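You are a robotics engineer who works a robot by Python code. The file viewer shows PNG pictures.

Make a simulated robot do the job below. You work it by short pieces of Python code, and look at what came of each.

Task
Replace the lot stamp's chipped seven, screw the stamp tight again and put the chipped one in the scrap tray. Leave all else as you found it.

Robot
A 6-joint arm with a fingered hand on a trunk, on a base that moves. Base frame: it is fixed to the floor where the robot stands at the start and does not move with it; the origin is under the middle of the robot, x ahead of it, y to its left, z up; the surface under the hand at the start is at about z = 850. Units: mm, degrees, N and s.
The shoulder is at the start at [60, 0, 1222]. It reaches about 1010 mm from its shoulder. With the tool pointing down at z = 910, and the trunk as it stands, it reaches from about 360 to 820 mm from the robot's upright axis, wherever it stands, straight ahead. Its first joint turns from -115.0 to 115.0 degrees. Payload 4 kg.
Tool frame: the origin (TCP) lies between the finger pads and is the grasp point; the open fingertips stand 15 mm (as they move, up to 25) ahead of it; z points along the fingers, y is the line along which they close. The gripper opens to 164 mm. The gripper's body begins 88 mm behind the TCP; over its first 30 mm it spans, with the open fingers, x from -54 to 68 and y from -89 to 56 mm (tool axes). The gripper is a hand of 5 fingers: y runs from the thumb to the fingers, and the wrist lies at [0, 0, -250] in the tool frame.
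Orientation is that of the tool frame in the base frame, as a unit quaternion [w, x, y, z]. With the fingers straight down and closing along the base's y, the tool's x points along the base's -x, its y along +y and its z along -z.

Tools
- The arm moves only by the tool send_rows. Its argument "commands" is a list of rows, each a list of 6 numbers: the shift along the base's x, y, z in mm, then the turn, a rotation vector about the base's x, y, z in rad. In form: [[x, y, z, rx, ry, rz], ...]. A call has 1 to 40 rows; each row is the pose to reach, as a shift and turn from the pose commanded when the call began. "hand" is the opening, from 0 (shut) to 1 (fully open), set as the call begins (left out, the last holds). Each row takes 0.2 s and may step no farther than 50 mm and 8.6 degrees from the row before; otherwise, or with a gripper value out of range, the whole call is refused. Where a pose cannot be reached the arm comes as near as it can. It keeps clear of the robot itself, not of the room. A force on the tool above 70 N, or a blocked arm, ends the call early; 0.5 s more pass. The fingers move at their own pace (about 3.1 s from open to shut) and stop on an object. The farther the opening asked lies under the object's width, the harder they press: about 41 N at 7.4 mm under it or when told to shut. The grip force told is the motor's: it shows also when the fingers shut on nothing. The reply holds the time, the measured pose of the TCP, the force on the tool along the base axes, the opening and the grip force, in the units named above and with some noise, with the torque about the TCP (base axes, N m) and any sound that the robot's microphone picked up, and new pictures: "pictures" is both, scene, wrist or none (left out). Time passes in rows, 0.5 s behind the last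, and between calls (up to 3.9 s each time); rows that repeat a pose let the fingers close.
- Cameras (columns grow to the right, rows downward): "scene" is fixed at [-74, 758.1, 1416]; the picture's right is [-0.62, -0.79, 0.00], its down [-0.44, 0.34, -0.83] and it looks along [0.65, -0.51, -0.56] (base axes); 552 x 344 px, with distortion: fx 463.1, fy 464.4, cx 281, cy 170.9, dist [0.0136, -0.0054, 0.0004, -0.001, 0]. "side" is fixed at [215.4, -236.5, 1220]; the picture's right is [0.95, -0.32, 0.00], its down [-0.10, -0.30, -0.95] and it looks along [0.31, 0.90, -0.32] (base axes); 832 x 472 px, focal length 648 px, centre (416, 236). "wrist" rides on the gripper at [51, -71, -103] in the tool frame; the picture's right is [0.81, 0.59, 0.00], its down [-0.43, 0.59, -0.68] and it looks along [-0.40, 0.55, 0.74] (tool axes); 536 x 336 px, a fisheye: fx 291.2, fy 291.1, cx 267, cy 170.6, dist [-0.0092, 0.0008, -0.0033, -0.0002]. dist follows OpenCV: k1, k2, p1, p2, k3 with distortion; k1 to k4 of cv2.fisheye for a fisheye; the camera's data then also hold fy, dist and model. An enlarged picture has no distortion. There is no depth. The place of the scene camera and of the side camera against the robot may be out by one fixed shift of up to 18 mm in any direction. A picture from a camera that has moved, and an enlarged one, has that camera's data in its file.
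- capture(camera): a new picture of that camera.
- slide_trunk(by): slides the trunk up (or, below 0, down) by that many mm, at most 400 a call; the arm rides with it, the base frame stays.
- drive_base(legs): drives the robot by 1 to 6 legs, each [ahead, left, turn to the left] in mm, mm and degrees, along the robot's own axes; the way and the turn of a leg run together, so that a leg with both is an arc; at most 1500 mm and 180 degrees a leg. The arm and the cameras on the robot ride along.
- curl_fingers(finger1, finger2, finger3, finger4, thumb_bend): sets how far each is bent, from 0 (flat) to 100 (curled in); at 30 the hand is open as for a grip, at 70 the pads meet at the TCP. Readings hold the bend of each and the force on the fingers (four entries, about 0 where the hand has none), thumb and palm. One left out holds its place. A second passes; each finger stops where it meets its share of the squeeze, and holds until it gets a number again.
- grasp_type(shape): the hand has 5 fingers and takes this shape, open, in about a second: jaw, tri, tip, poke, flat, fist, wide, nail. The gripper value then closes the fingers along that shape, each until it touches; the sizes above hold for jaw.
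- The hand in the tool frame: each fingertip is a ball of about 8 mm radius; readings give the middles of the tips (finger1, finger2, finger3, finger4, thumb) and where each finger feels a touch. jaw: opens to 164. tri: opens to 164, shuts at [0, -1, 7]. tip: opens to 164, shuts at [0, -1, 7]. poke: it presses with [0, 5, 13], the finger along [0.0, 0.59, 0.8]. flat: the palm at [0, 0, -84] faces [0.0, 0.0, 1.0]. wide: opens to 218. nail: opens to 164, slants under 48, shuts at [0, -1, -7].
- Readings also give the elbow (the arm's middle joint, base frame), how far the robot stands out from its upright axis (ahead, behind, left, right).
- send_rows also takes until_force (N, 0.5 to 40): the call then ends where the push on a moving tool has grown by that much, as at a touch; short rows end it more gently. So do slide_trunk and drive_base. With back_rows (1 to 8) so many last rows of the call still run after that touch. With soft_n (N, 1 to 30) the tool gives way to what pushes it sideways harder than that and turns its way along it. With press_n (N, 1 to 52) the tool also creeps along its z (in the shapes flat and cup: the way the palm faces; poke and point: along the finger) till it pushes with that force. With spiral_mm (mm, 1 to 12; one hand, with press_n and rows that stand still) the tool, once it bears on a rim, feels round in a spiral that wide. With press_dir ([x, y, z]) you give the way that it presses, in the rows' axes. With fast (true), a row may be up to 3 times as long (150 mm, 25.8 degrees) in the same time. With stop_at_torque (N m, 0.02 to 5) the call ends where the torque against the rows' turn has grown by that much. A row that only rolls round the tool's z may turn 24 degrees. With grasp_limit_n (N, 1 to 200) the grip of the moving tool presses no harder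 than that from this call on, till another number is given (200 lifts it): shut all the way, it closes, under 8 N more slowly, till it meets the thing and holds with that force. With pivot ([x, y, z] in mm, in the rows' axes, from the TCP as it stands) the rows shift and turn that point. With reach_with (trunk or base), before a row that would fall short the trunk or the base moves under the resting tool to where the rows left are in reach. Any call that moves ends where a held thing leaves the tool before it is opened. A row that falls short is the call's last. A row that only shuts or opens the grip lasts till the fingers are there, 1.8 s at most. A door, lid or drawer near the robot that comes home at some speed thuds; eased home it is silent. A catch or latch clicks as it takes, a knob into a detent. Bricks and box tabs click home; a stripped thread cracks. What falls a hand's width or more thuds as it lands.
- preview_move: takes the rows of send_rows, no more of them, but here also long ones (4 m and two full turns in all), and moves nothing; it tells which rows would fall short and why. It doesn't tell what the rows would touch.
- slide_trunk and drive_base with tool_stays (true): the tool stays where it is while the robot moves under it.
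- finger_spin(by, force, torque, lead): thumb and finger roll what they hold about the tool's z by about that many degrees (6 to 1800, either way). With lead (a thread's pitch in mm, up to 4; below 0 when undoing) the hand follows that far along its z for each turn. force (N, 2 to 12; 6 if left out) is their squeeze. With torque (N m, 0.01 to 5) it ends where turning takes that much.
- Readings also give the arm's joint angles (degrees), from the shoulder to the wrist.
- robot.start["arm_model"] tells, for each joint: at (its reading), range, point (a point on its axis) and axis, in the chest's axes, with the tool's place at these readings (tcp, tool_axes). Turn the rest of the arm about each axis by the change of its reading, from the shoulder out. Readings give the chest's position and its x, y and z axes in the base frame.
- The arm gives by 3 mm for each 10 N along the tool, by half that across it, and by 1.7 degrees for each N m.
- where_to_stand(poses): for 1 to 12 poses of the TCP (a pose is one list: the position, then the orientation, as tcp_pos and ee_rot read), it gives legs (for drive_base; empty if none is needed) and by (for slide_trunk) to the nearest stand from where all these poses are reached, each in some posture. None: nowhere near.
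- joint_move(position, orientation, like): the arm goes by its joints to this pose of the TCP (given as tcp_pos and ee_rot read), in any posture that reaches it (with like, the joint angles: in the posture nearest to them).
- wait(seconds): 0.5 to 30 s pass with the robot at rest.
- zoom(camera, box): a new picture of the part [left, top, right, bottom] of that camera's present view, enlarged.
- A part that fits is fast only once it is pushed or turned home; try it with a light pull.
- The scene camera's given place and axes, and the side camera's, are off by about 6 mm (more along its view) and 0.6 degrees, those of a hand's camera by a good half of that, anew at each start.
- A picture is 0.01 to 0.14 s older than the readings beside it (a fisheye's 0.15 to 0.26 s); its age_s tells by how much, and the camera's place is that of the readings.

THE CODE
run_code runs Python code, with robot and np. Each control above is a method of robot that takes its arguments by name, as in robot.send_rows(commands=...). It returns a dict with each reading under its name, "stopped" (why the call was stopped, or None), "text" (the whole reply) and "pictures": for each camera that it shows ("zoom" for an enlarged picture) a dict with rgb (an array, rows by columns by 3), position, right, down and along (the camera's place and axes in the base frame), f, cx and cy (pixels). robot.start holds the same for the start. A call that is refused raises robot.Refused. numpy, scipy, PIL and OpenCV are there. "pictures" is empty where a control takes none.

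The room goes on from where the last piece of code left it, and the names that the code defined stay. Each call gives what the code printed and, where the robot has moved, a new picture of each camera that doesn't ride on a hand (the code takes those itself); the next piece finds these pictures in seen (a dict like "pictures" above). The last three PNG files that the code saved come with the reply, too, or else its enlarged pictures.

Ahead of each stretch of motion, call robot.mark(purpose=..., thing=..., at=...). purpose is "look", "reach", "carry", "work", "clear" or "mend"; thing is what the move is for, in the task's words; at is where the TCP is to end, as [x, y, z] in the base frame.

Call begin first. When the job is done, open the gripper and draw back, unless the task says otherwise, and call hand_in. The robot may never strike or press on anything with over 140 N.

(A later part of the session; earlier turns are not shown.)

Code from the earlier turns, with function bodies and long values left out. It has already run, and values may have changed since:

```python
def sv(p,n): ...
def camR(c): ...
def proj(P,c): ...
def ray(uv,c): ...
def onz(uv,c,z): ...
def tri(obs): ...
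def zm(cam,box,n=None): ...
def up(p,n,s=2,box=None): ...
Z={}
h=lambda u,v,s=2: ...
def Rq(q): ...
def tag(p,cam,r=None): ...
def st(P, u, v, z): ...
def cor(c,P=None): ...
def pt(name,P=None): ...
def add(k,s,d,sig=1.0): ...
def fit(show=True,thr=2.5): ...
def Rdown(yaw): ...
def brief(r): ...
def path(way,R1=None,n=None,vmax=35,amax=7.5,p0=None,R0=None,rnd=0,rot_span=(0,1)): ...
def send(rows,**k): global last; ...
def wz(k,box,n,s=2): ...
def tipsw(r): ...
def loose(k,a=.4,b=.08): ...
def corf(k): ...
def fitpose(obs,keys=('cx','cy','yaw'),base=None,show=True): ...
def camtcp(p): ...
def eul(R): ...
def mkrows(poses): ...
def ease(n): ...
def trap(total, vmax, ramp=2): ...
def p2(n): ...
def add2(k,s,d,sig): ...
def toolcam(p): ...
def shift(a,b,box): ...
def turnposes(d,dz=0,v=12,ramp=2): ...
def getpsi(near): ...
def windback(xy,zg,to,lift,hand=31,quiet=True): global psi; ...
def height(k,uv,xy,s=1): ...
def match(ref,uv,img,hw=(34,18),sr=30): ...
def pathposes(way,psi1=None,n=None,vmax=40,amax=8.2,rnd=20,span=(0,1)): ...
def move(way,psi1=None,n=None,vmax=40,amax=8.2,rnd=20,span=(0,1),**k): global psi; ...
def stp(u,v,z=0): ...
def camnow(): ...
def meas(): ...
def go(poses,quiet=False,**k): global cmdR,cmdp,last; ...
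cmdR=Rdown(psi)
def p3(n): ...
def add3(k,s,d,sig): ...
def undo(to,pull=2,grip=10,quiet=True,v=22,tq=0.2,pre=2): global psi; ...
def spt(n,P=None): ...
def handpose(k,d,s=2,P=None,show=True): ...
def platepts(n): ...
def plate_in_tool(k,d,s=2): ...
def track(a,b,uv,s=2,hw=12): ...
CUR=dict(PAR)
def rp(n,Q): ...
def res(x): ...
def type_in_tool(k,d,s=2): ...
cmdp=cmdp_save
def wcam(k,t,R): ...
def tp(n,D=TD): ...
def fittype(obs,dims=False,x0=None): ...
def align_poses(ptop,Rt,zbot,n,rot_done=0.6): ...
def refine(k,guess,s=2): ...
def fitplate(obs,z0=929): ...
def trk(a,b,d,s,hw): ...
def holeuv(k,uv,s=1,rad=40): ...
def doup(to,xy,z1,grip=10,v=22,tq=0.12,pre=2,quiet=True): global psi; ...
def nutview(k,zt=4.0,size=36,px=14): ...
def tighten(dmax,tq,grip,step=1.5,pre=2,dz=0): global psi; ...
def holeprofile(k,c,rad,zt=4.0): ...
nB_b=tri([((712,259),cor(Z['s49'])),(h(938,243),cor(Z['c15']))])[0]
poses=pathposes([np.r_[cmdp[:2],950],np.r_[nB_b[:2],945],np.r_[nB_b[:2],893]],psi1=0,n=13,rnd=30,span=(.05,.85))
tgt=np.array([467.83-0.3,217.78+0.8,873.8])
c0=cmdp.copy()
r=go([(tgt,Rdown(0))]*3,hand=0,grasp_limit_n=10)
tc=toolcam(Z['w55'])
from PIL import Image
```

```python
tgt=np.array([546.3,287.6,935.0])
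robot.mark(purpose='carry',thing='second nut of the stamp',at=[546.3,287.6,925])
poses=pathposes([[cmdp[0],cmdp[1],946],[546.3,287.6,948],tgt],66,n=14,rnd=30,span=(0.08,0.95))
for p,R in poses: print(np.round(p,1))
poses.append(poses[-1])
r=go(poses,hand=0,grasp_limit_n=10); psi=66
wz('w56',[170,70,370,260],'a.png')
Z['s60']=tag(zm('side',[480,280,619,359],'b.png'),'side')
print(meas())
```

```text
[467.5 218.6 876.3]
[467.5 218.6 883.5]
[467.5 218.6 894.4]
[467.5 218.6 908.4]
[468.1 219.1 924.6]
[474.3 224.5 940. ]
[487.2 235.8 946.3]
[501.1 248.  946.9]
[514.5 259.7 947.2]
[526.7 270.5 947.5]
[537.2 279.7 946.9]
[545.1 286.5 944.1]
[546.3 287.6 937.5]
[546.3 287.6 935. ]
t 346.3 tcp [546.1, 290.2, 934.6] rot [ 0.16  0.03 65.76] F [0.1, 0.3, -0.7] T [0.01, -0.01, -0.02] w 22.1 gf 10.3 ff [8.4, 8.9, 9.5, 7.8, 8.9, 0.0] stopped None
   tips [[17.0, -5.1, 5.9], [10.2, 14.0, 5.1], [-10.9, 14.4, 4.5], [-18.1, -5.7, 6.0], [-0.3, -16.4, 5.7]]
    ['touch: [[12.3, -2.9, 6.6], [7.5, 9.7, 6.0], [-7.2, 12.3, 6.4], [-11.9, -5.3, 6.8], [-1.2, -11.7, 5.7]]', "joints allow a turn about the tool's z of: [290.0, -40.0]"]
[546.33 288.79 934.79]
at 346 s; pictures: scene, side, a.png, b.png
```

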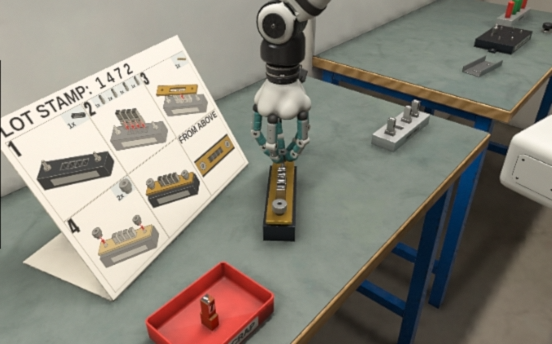

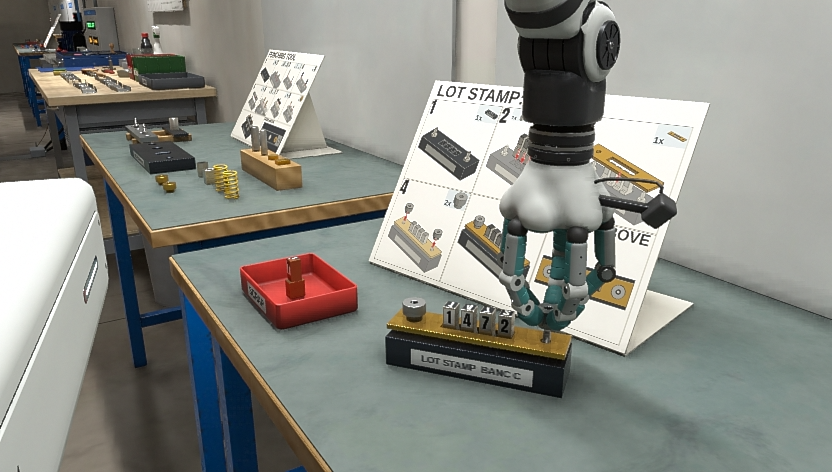

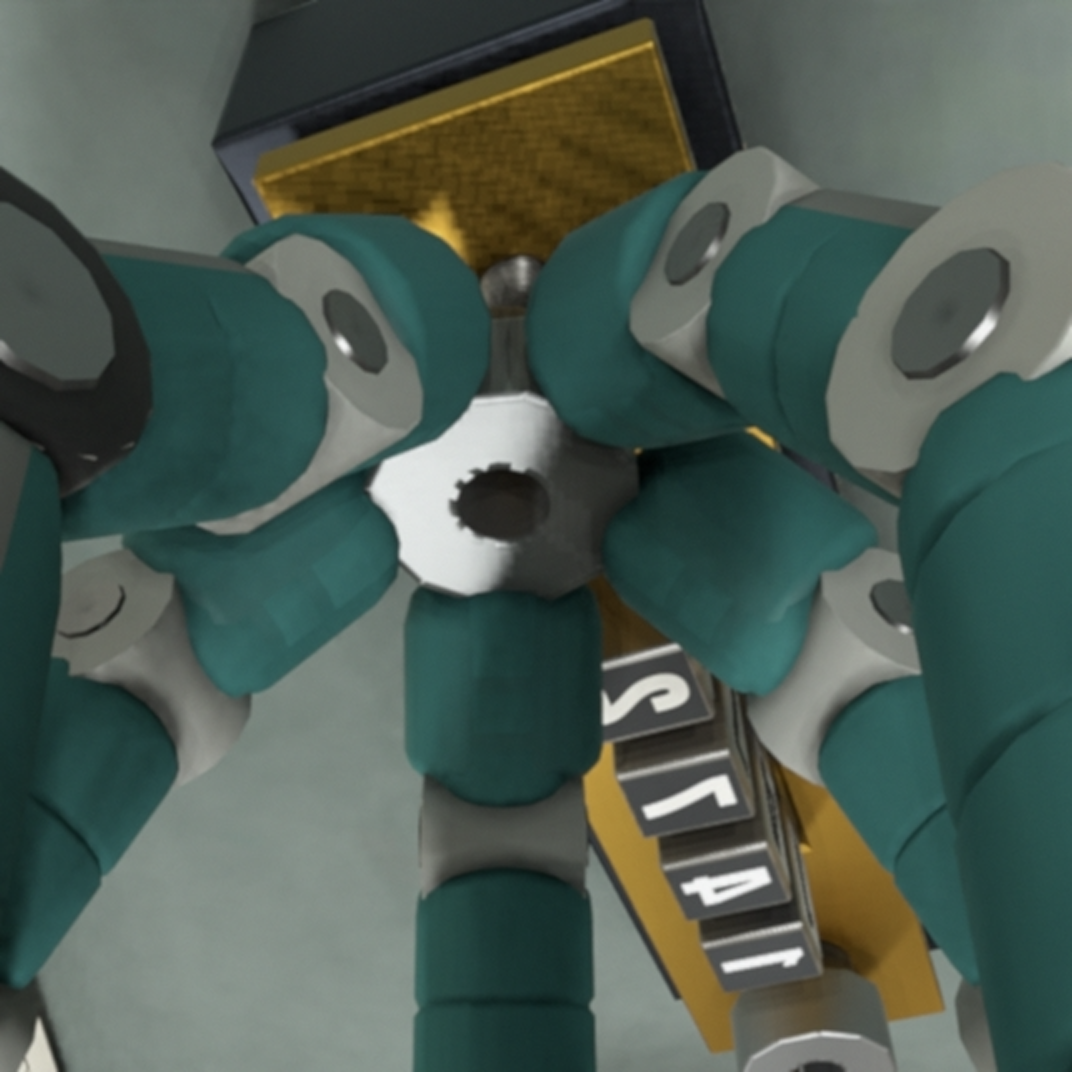

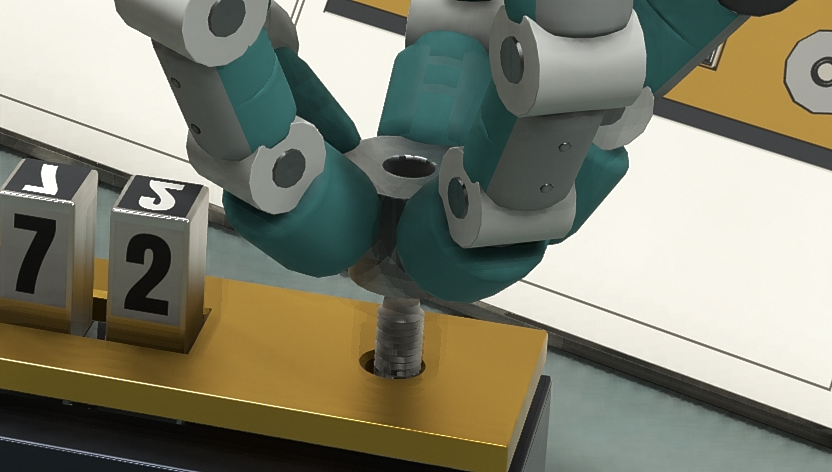

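```python
cs=cor(Z['s60'])
sB=spt('stud B',CUR); print('stud',sB)
print('proj stud top',proj(np.array([sB]),cs),'base',proj(np.array([[sB[0],sB[1],895.5]]),cs))
for z in (929.8,930.6,931.4): print(z,onz((408,166),cs,z))
print('plate hole',onz((392.5,364),cs,895.5))
Z['c20']=tag(zm('scene',[240,120,332,178],'c.png'),'scene')
cc=cor(Z['c20']); print(proj(np.array([sB,[sB[0],sB[1],930.6]]),cc))
cw=cor(Z['w56']); print('wrist proj',(proj(np.array([sB,[sB[0],sB[1],895.5],[sB[0],sB[1],930.6]]),cw)+.5)*2-.5)
print(onz(h(503,504,2),cw,930.6))
```

```text
stud [546.41 286.57 907.4 ]
proj stud top [[404.81 301.18]] base [[400.56 363.96]]
929.8 [548.69 292.14 929.8 ]
930.6 [547.76 290.64 930.6 ]
931.4 [546.83 289.13 931.4 ]
plate hole [545.1  287.01 895.5 ]
[[255.08 250.47]
 [255.12 190.82]]
wrist proj [[511.45 334.93]
 [511.52 275.55]
 [511.27 473.06]]
[545.24 290.23 930.6 ]
at 346 s; pictures: c.png
```

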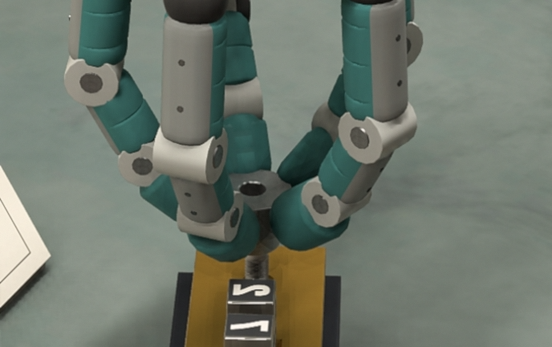

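```python
up(Z['c20'],'c.png',3)
print(tri([((408,166),cs),((252.5,189),cc)]) if 0 else '')
```

```text
at 346 s; pictures: c.png
```

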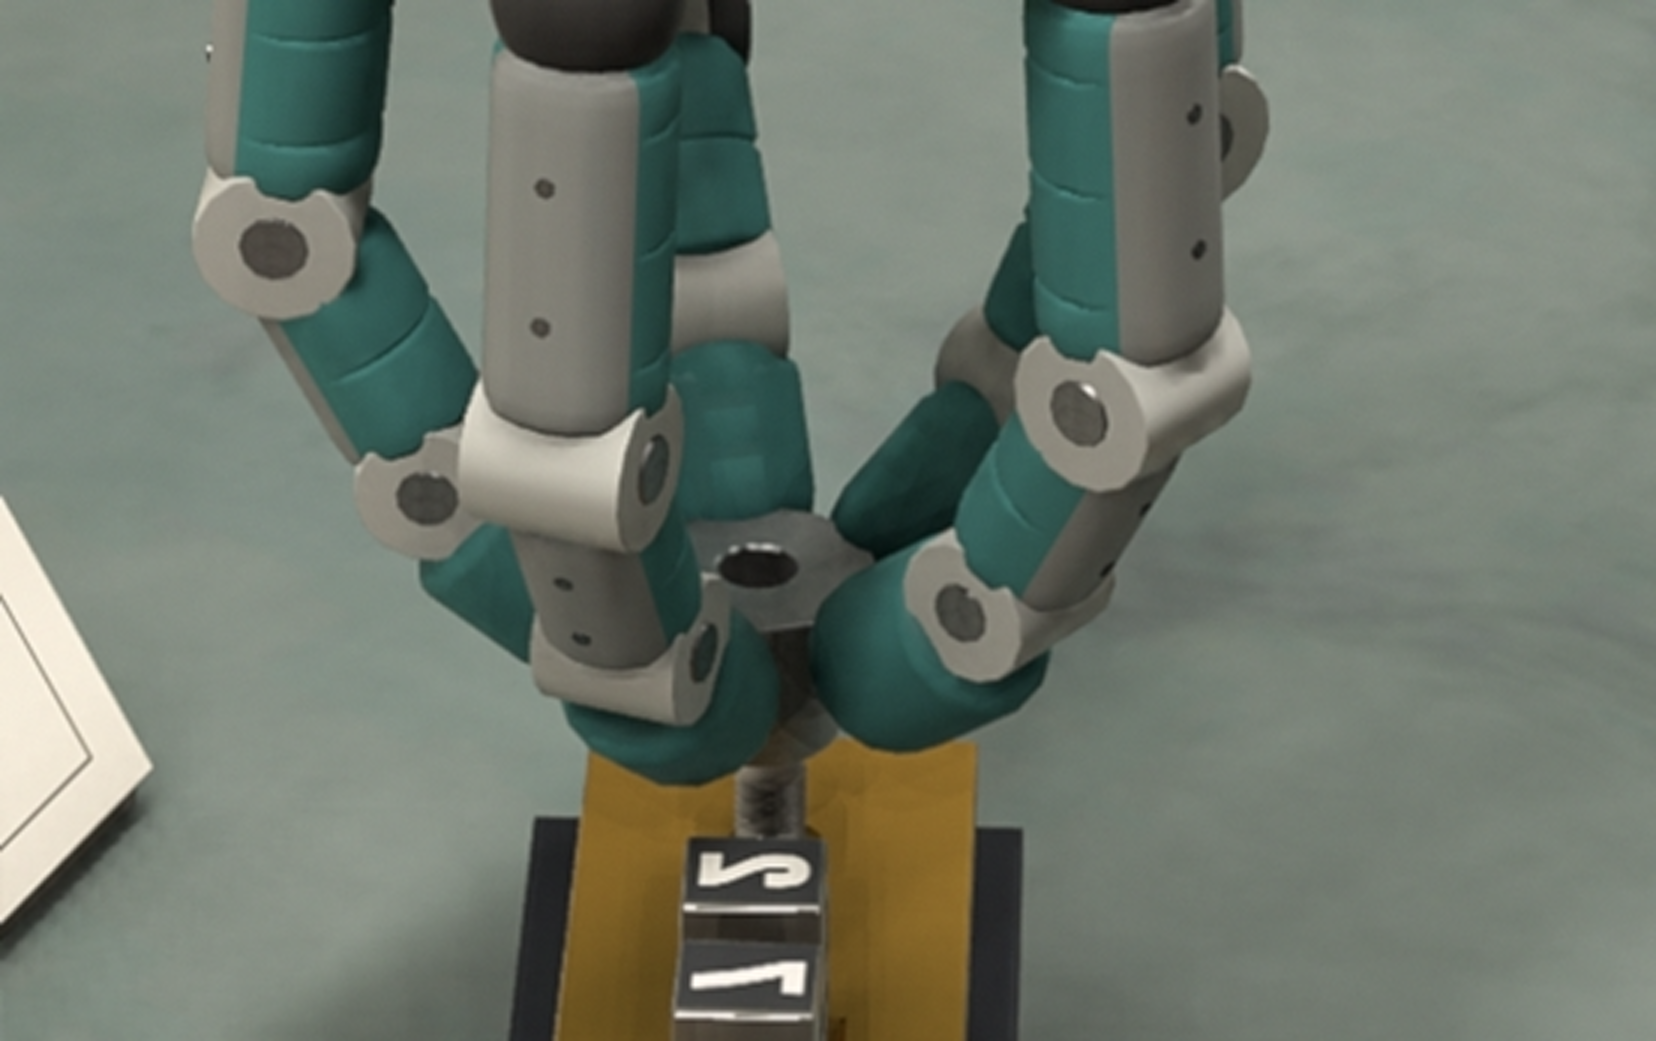

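```python
Pn=tri([((408.5,166),cs),(h(757,565,3),cc)]); print('nut',Pn)
Ps=tri([((400,337),cs),(h(770,790,3),cc)]); print('stud',Ps)
# lateral-only solution: intersect vertical planes
def plane(uv,c):
    d=ray(uv,c); n=np.array([-d[1],d[0]]); n/=np.linalg.norm(n); return n,n@c['position'][:2]
def xy2(a,b):
    (n1,d1),(n2,d2)=plane(*a),plane(*b); return np.linalg.solve(np.array([n1,n2]),[d1,d2])
print(xy2(((408.5,166),cs),(h(757,565,3),cc)), xy2(((400,337),cs),(h(770,790,3),cc)))
print('wrist stud dome',onz(h(512,286,2),cw,897), onz(h(512,256,2),cw,895.5))
```

```text
nut (array([546.26, 287.92, 932.12]), [0.12344624297982072, 0.12344624297972875])
stud (array([546.01, 285.95, 901.64]), [0.7164259588121431, 0.7164259588120775])
[546.24 288.  ] [545.87 286.45]
wrist stud dome [546.15 286.91 897.  ] [547.58 284.4  895.5 ]
at 346 s; pictures: none, as the robot has not moved
```

```python
xyB=np.array([546.0,286.2])
zs=[933,931,929,927,925.5,924,922.5,921]
poses=[(np.r_[xyB if i>0 else (xyB+cmdp[:2])/2,z],Rdown(66)) for i,z in enumerate(zs)]
r=go(poses,until_force=3,hand=0,grasp_limit_n=10)
print(cmdp,meas())
Z['s61']=tag(zm('side',[480,280,619,359],'b.png'),'side')
wz('w57',[170,70,370,260],'a.png')
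Z['c21']=tag(zm('scene',[240,120,332,178]),'scene'); up(Z['c21'],'c.png',2)
```

```text
t 348.5 tcp [544.5, 288.1, 924.3] rot [ 0.19 -0.12 65.76] F [0.9, 1.9, 0.9] T [0.02, 0.0, -0.02] w 22.6 gf 10.0 ff [8.3, 8.9, 10.8, 7.5, 9.0, 0.0] stopped stopped in row 8: the force on the tool changed by as much as was asked; the commanded pose now lies on the row's line, as far along as the tool got
   tips [[17.0, -5.1, 5.9], [10.2, 14.0, 5.1], [-10.9, 14.4, 4.5], [-17.9, -5.6, 5.0], [-0.8, -16.6, 4.9]]
    ['touch: [[11.7, -3.0, 6.1], [7.4, 9.7, 5.8], [-6.8, 12.0, 5.7], [-11.9, -4.6, 5.8], [-0.9, -10.4, 5.2]]', "joints allow a turn about the tool's z of: [290.0, -40.0]", "stopped in row 8: the force on the tool changed by as much as was asked; the commanded pose now lies on the row's line, as far along as the tool got"]
[546.   286.2  924.05] [545.51 286.86 924.05]
at 348 s; pictures: scene, side, b.png, a.png, c.png
```

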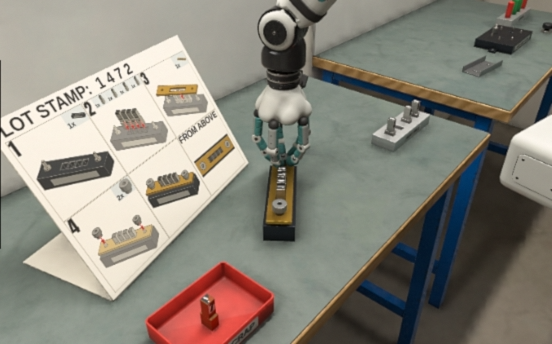

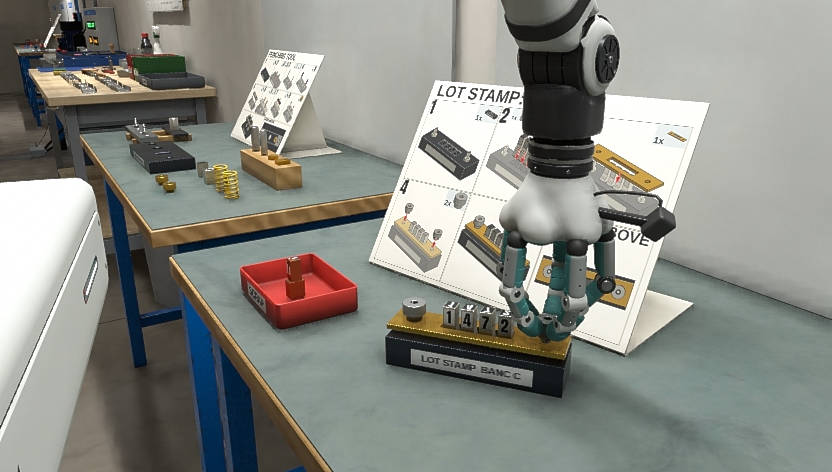

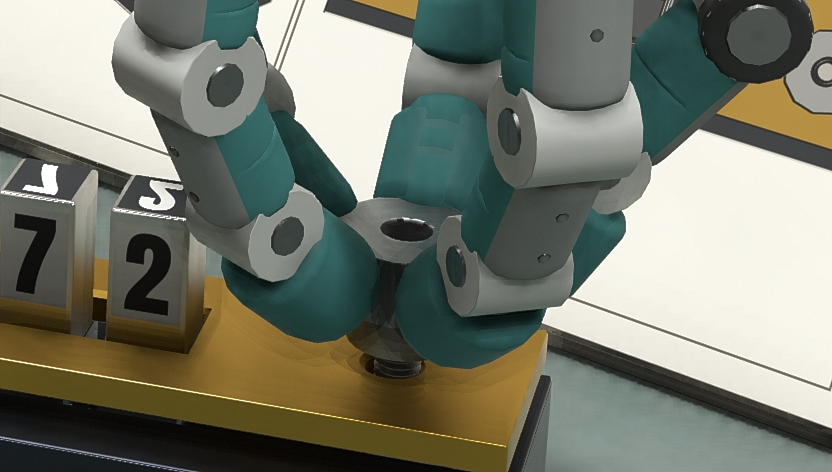

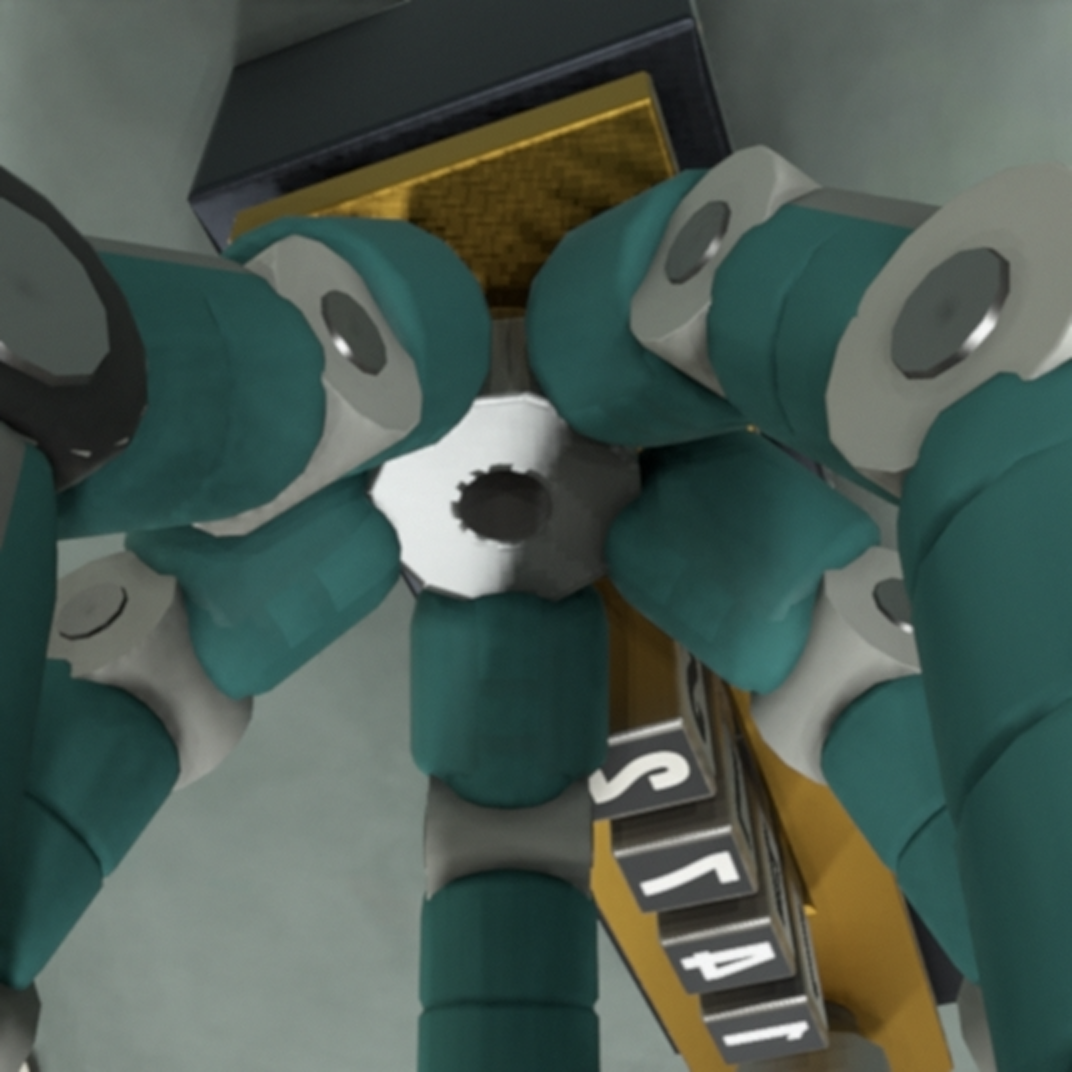

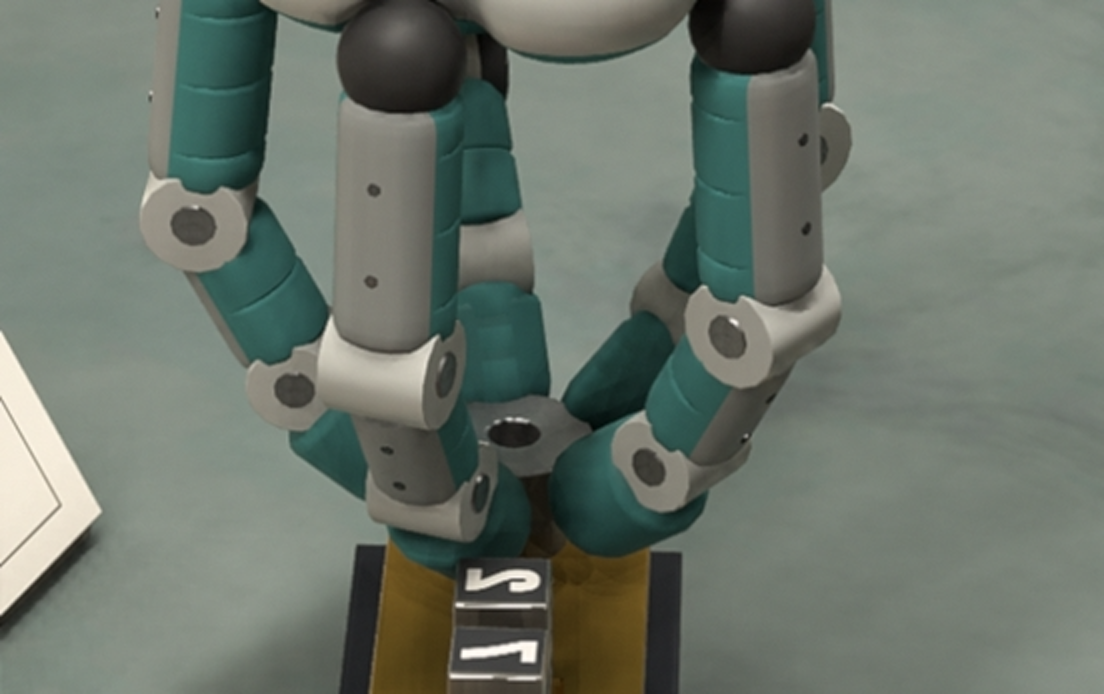

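```python
print('nut before',tri([((406.5,230),cor(Z['s61'])),(h(513,432,2),cor(Z['c21']))]))
robot.mark(purpose='work',thing='second nut of the stamp',at=[546.3,287.3,922.0])
xyB=np.array([546.3,287.3])
c0=cmdp.copy(); to=-222; d=to-psi
fr=trap(d,15,1.5)
poses=[(np.r_[c0[:2]+(xyB-c0[:2])*min(1,4*s), c0[2]-0.9*min(1,5*s)-1.0*s],Rdown(psi+d*s)) for s in fr]
r=go(poses,hand=0,grasp_limit_n=10,stop_at_torque=0.15)
if not r['stopped']: psi=to
else:
    j=r['joint angles']; psi=getpsi(-j[6]-89.5-j[0])
print(psi,cmdp,meas())
Z['s62']=tag(zm('side',[480,280,619,359],'b.png'),'side')
Z['c22']=tag(zm('scene',[240,120,332,178]),'scene'); up(Z['c22'],'c.png',2)
wz('w58',[170,70,370,260],'a.png')
s=zm('side',[378,270,578,395]); print('stamp shift',shift(Z['sref'],s,[480,380,780,470])[0],shift(Z['sref'],s,[50,280,300,400])[0])
```

```text
nut before (array([545.83, 286.45, 921.04]), [0.1719764970549764, 0.1719764970549058])
t 353.0 tcp [546.0, 287.9, 922.0] rot [  0.08  -0.21 137.65] F [2.0, 0.6, 3.0] T [0.02, -0.01, 0.02] w 22.5 gf 9.6 ff [9.8, 8.5, 9.3, 7.8, 10.0, 0.0] stopped None
   tips [[17.9, -5.3, 5.8], [10.2, 14.0, 5.1], [-10.9, 14.4, 4.5], [-17.2, -5.8, 6.2], [-0.8, -16.6, 4.9]]
    ['touch: [[12.2, -2.6, 5.8], [6.7, 9.9, 5.9], [-7.0, 12.4, 5.8], [-12.4, -4.6, 6.0], [-0.2, -11.2, 5.3]]', "joints allow a turn about the tool's z of: [10.0, -330.0]"]
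-222 [546.3  287.3  922.15] [546.27 286.9  922.35]
stamp shift (-0.10421101327048632, -0.00226434557171018) (-0.05228921788993546, 0.002811358704640554)
at 353 s; pictures: scene, side, b.png, c.png, a.png
```

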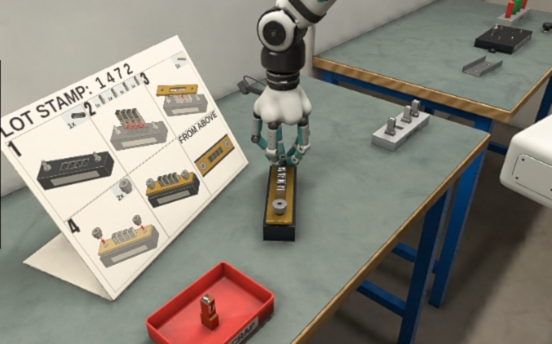

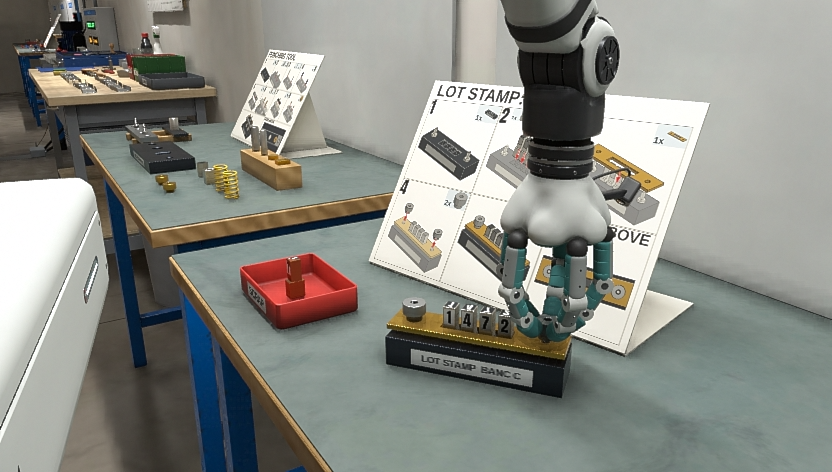

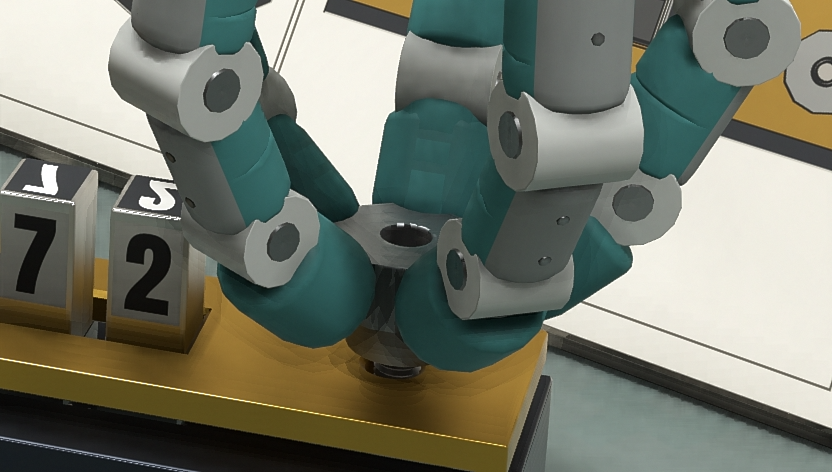

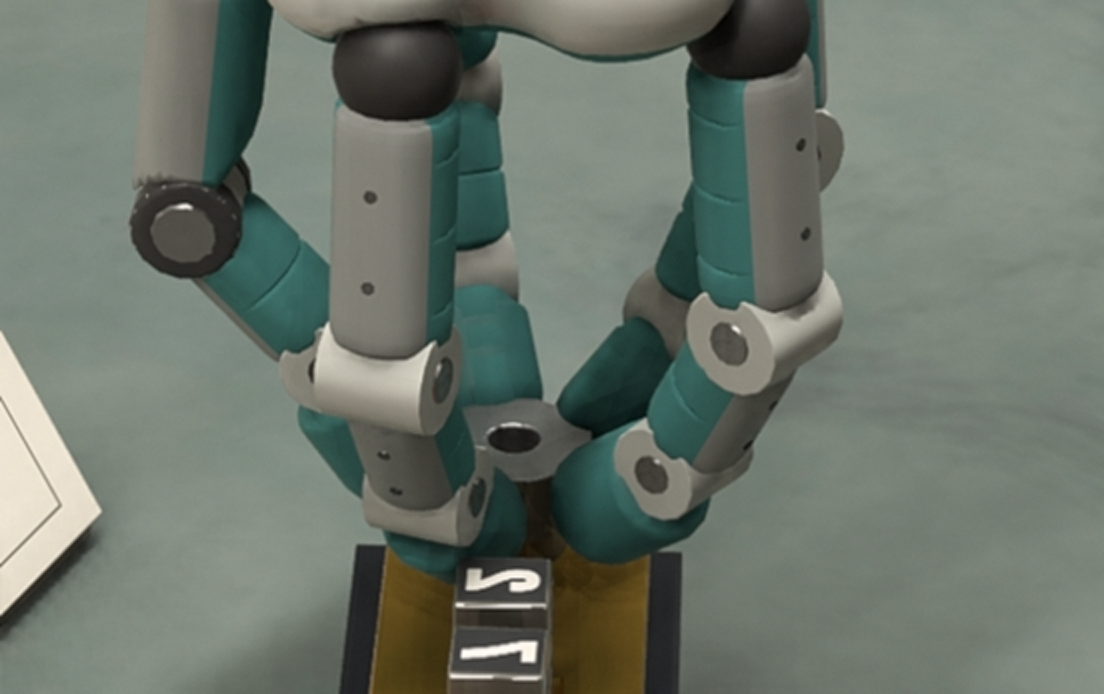

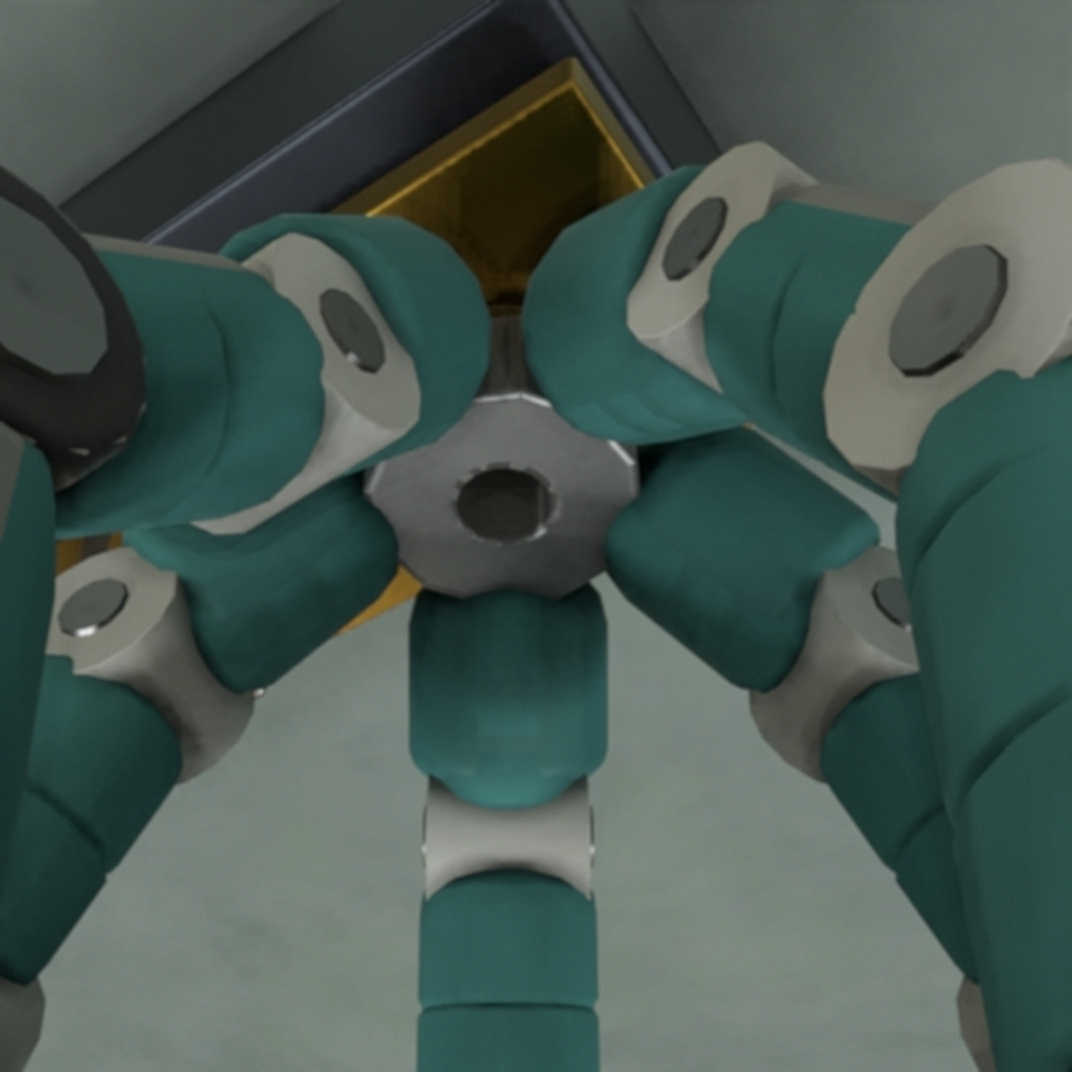

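```python
xyB=np.array([546.4,287.5])
def nutB(key):
    Z[key]=tag(zm('side',[480,280,619,359]),'side'); return Z[key]
ok=True
for zg,z1 in [(924.3,923.3),(923.4,922.4),(922.7,921.7)]:
    robot.mark(purpose='work',thing='second nut of the stamp',at=[*xyB,z1])
    r=windback(xyB,zg,66,927.5-zg,hand=29)
    print('back',r['stopped'],r['wrist_force'],r['finger forces'])
    if r['stopped']: ok=False;break
    r=doup(-222,xyB,z1,v=22,tq=0.15)
    brief(r)
    s=zm('side',[378,270,578,395]); sh=shift(Z['sref'],s,[480,380,780,470])[0]; print('stamp shift',sh)
    if r['stopped'] or abs(sh[0])+abs(sh[1])>2: ok=False;break
print(ok,psi,cmdp)
Z['s63']=tag(zm('side',[480,280,619,359],'b.png'),'side')
wz('w59',[170,70,370,260],'a.png')
```

```text
back None [0.0, -0.7, -0.6] [0.0, 0.0, 0.0, 0.0, 0.0, 0.1]
t 361.7 tcp [544.5, 288.7, 922.3] rot [  0.3   -0.13 138.06] F [1.5, -0.6, 0.0] T [-0.02, -0.07, 0.03] w 21.3 gf 9.9 ff [9.7, 7.3, 9.0, 7.2, 9.0, 0.0] stopped None
   tips [[16.4, -5.3, 7.3], [9.0, 15.0, 6.7], [-10.5, 15.0, 6.4], [-17.4, -5.4, 6.8], [-0.8, -18.1, 6.8]]
    ['touch: [[12.7, -2.3, 6.7], [7.8, 9.2, 5.9], [-7.6, 10.1, 6.2], [-12.2, -2.9, 6.3], [1.1, -13.1, 5.9]]', "joints allow a turn about the tool's z of: [10.0, -330.0]"]
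stamp shift (-0.0926156035283725, -0.007550176214223825)
back None [-0.2, 0.3, 0.4] [0.0, 0.0, 0.0, 0.0, 0.1, 0.0]
t 370.5 tcp [544.7, 288.5, 923.5] rot [  0.12  -0.32 137.91] F [1.4, 2.5, -0.2] T [0.04, -0.01, 0.01] w 20.2 gf 10.2 ff [7.8, 8.9, 9.0, 9.7, 10.4, 0.0] stopped None
   tips [[16.8, -5.2, 6.3], [10.7, 15.1, 7.0], [-11.5, 14.2, 5.4], [-17.4, -6.4, 6.1], [0.1, -17.2, 6.4]]
    ['touch: [[12.5, -4.6, 6.5], [6.7, 11.0, 6.1], [-6.8, 9.5, 5.7], [-12.4, -4.2, 6.0], [-0.2, -12.8, 6.2]]', "joints allow a turn about the tool's z of: [10.0, -330.0]"]
stamp shift (-0.13591452639514046, -0.0024885070944833387)
back None [0.6, -0.1, 0.9] [0.1, 0.0, 0.4, 0.2, 0.0, 0.1]
t 378.5 tcp [546.1, 288.5, 921.5] rot [  0.44  -0.2  137.8 ] F [-1.5, -2.2, -0.1] T [-0.03, -0.03, 0.01] w 20.6 gf 10.3 ff [8.7, 9.5, 9.9, 7.9, 8.4, 0.0] stopped None
   tips [[17.5, -5.8, 6.0], [9.9, 13.8, 7.9], [-10.9, 14.2, 6.9], [-17.1, -5.3, 6.1], [0.4, -17.5, 5.7]]
    ['touch: [[11.7, -3.5, 5.8], [7.2, 10.0, 6.8], [-8.1, 11.8, 6.3], [-10.4, -3.2, 6.2], [-0.5, -11.9, 5.5]]', "joints allow a turn about the tool's z of: [10.0, -330.0]"]
stamp shift (-0.135225197584532, -0.025828070442862838)
True -222 [546.4 287.5 921.7]
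at 378 s; pictures: scene, side, b.png, a.png
```

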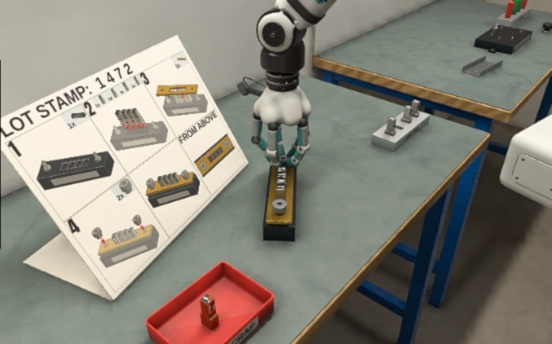

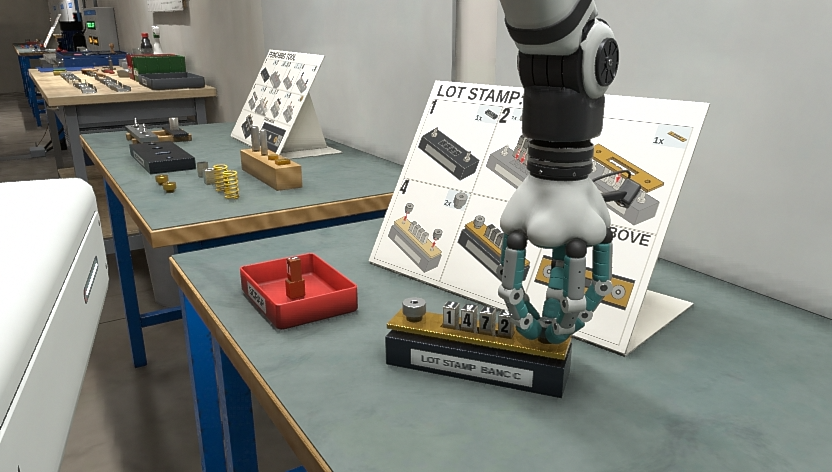

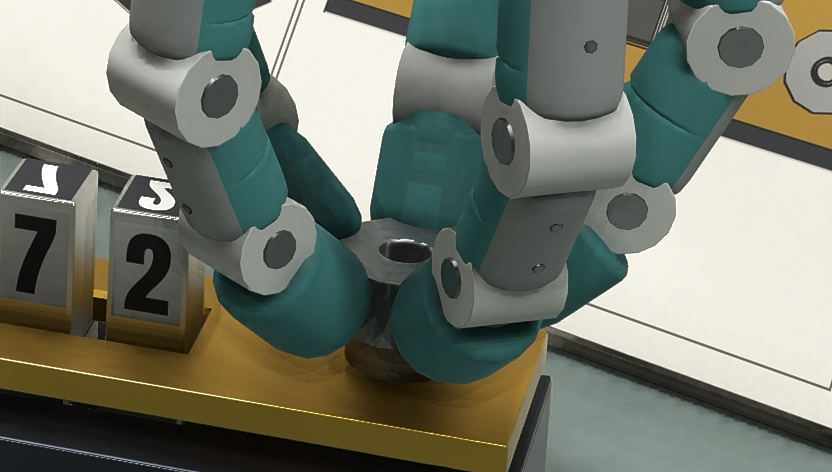

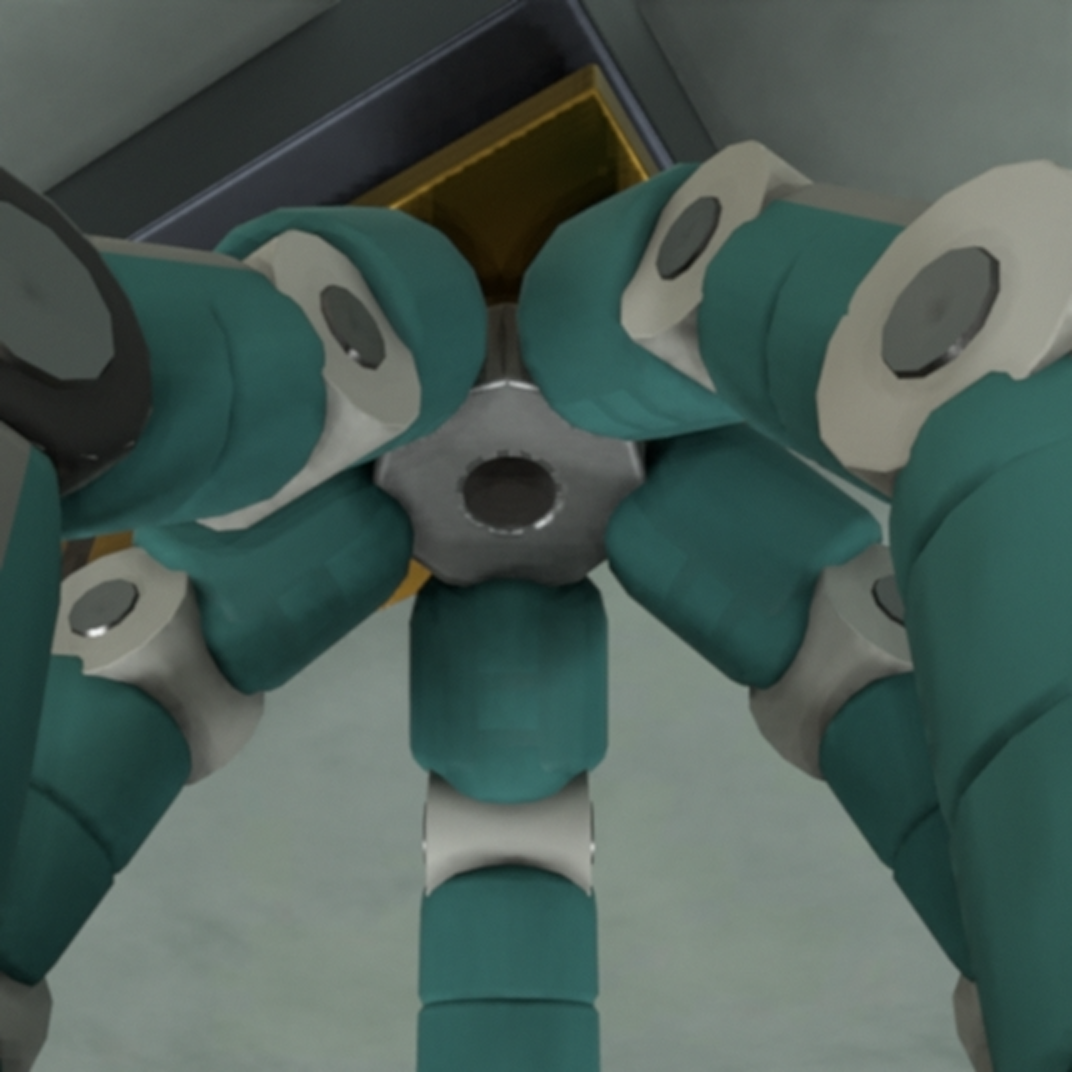

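```python
print(height('s61',(406.5,230),(546.0,286.45),1),height('s63',(404.5,251),(546.0,286.45),1))
zg,z1=922.4,921.7
robot.mark(purpose='work',thing='second nut of the stamp',at=[*xyB,z1])
r=windback(xyB,zg,66,927.5-zg,hand=29)
print('back',r['stopped'],r['wrist_force'],r['finger forces'])
if not r['stopped']:
    r=doup(-222,xyB,z1,v=18,tq=0.12); brief(r)
s=zm('side',[378,270,578,395]); sh=shift(Z['sref'],s,[480,380,780,470])[0]; print('stamp shift',sh,psi,cmdp)
Z['s64']=tag(zm('side',[480,280,619,359],'b.png'),'side')
wz('w60',[170,70,370,260],'a.png')
```

```text
(np.float64(920.84), array([1.39, 0.09])) (np.float64(916.92), array([1.97, 0.13]))
back None [-0.1, -0.5, 0.7] [0.0, 0.0, 0.5, 0.1, 0.0, 0.0]
t 386.9 tcp [545.4, 288.2, 921.5] rot [  0.44  -0.2  138.06] F [-1.7, 0.3, -0.3] T [-0.02, -0.02, 0.03] w 21.3 gf 9.6 ff [9.1, 9.6, 8.8, 8.6, 8.4, 0.0] stopped None
   tips [[17.1, -5.3, 5.5], [10.9, 14.9, 6.3], [-10.3, 14.5, 7.2], [-15.3, -5.1, 7.4], [-0.1, -18.5, 5.9]]
    ['touch: [[12.3, -4.1, 5.3], [9.3, 9.8, 6.7], [-7.4, 8.4, 5.9], [-11.8, -2.8, 6.5], [0.6, -13.0, 5.8]]', "joints allow a turn about the tool's z of: [10.0, -330.0]"]
stamp shift (-0.1427799230332596, -0.020678268282352974) -222 [546.4 287.5 921.7]
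at 387 s; pictures: scene, side, b.png, a.png
```

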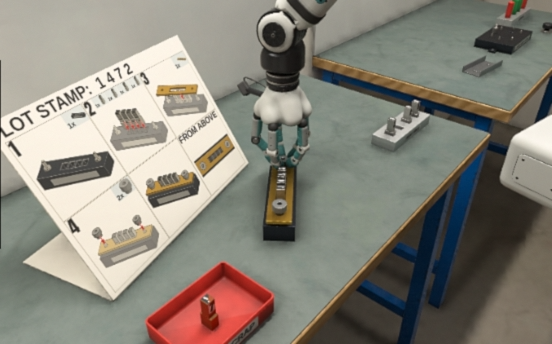

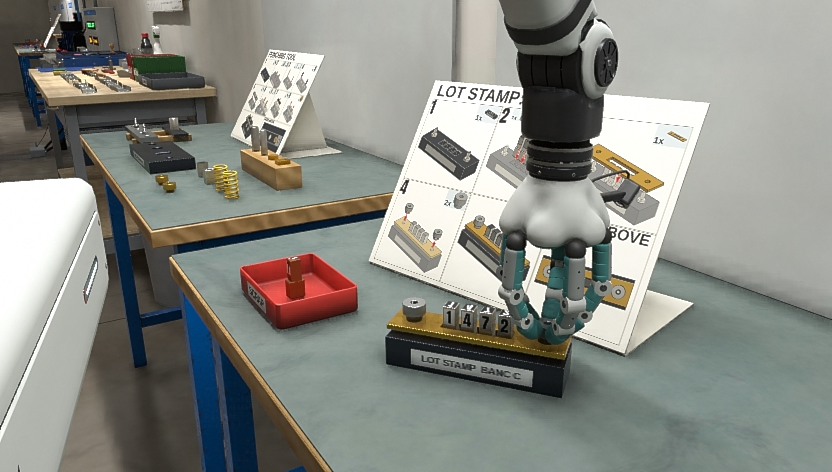

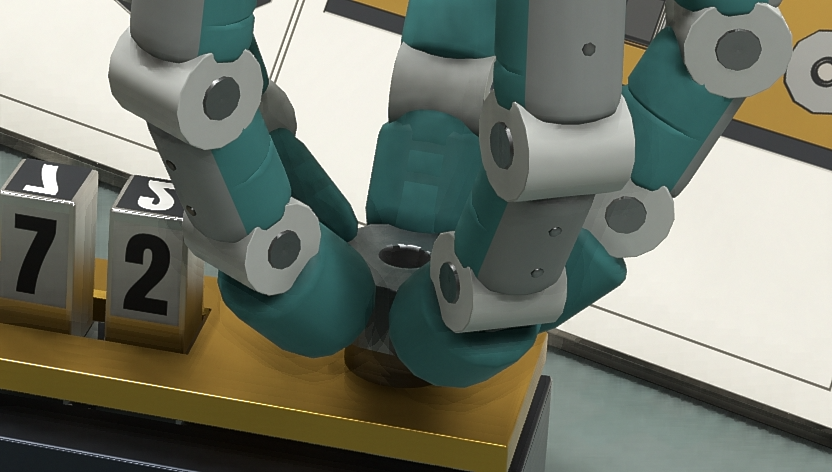

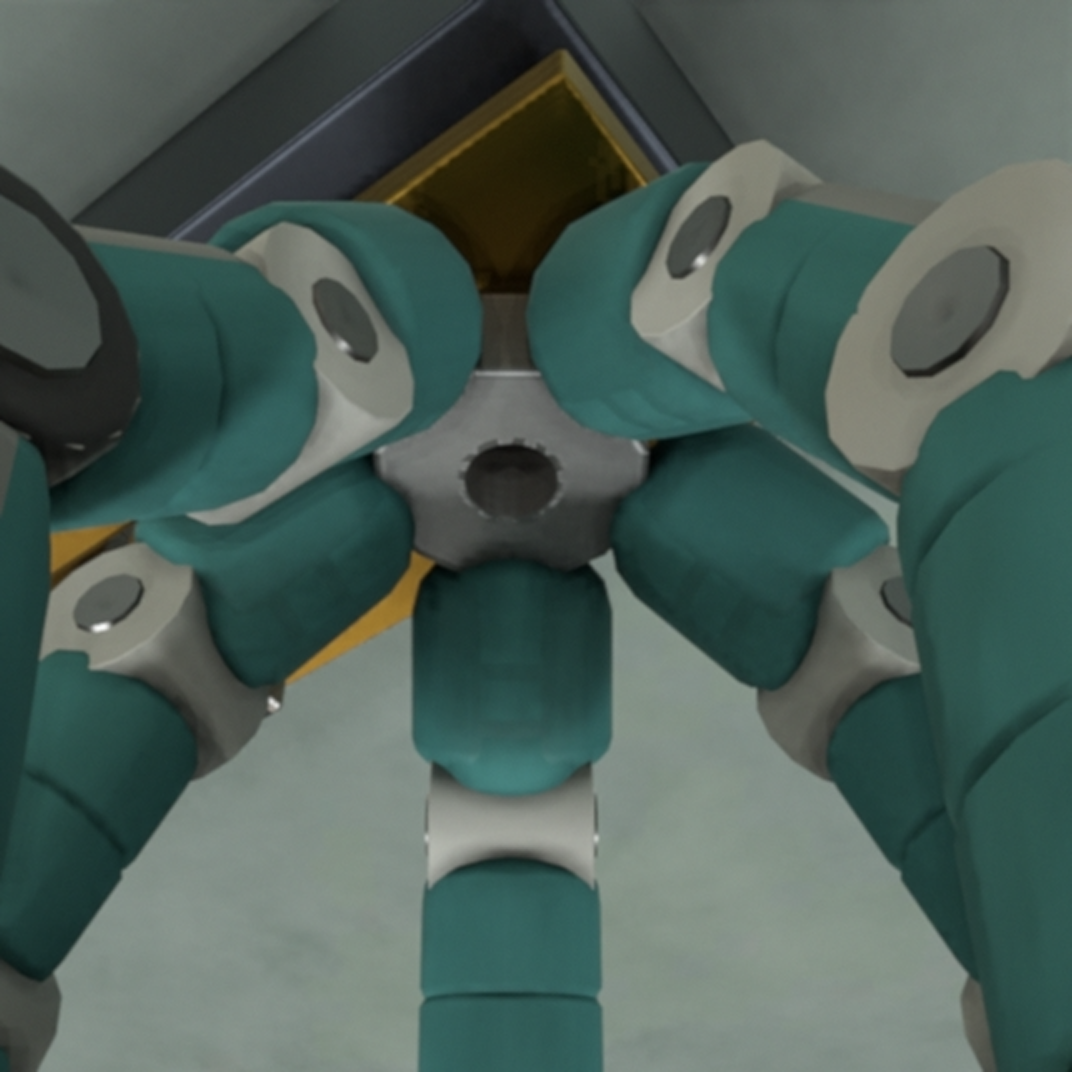

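```python
zg,z1=921.8,921.6
robot.mark(purpose='work',thing='second nut of the stamp',at=[*xyB,z1])
r=windback(xyB,zg,-6,927.5-zg,hand=29)
print('back',r['stopped'],r['wrist_force'],r['finger forces'])
if not r['stopped']:
    r=doup(-150,xyB,z1,v=9,tq=0.12); brief(r)
s=zm('side',[378,270,578,395]); sh=shift(Z['sref'],s,[480,380,780,470])[0]; print('stamp shift',sh,psi,cmdp)
Z['s65']=tag(zm('side',[480,280,619,359],'b.png'),'side')
wz('w61',[170,70,370,260],'a.png')
```

```text
back None [0.2, 0.1, -0.2] [0.0, 0.1, 0.1, 0.0, 0.1, 0.0]
t 393.4 tcp [546.1, 287.6, 920.7] rot [  0.25   0.05 -74.89] F [-0.6, -0.8, 1.6] T [0.0, 0.03, 0.12] w 23.0 gf 9.7 ff [9.2, 8.3, 9.3, 10.2, 8.2, 0.0] stopped stopped in row 11: the torque grew by the amount asked; the commanded pose is now the measured one
   tips [[16.7, -6.0, 6.0], [9.3, 13.8, 6.4], [-11.5, 15.2, 5.3], [-17.3, -5.2, 6.3], [0.6, -17.7, 6.1]]
    ['touch: [[11.6, -4.0, 7.1], [6.8, 8.6, 6.1], [-7.7, 9.5, 6.4], [-11.5, -2.8, 5.7], [-1.1, -12.5, 5.1]]', "joints allow a turn about the tool's z of: [150.0, -180.0]", 'stopped in row 11: the torque grew by the amount asked; the commanded pose is now the measured one']
stamp shift (-0.17141440391515061, -0.019256661722010904) -74.88556651541064 [545.82 286.95 921.07]
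at 393 s; pictures: scene, side, b.png, a.png
```

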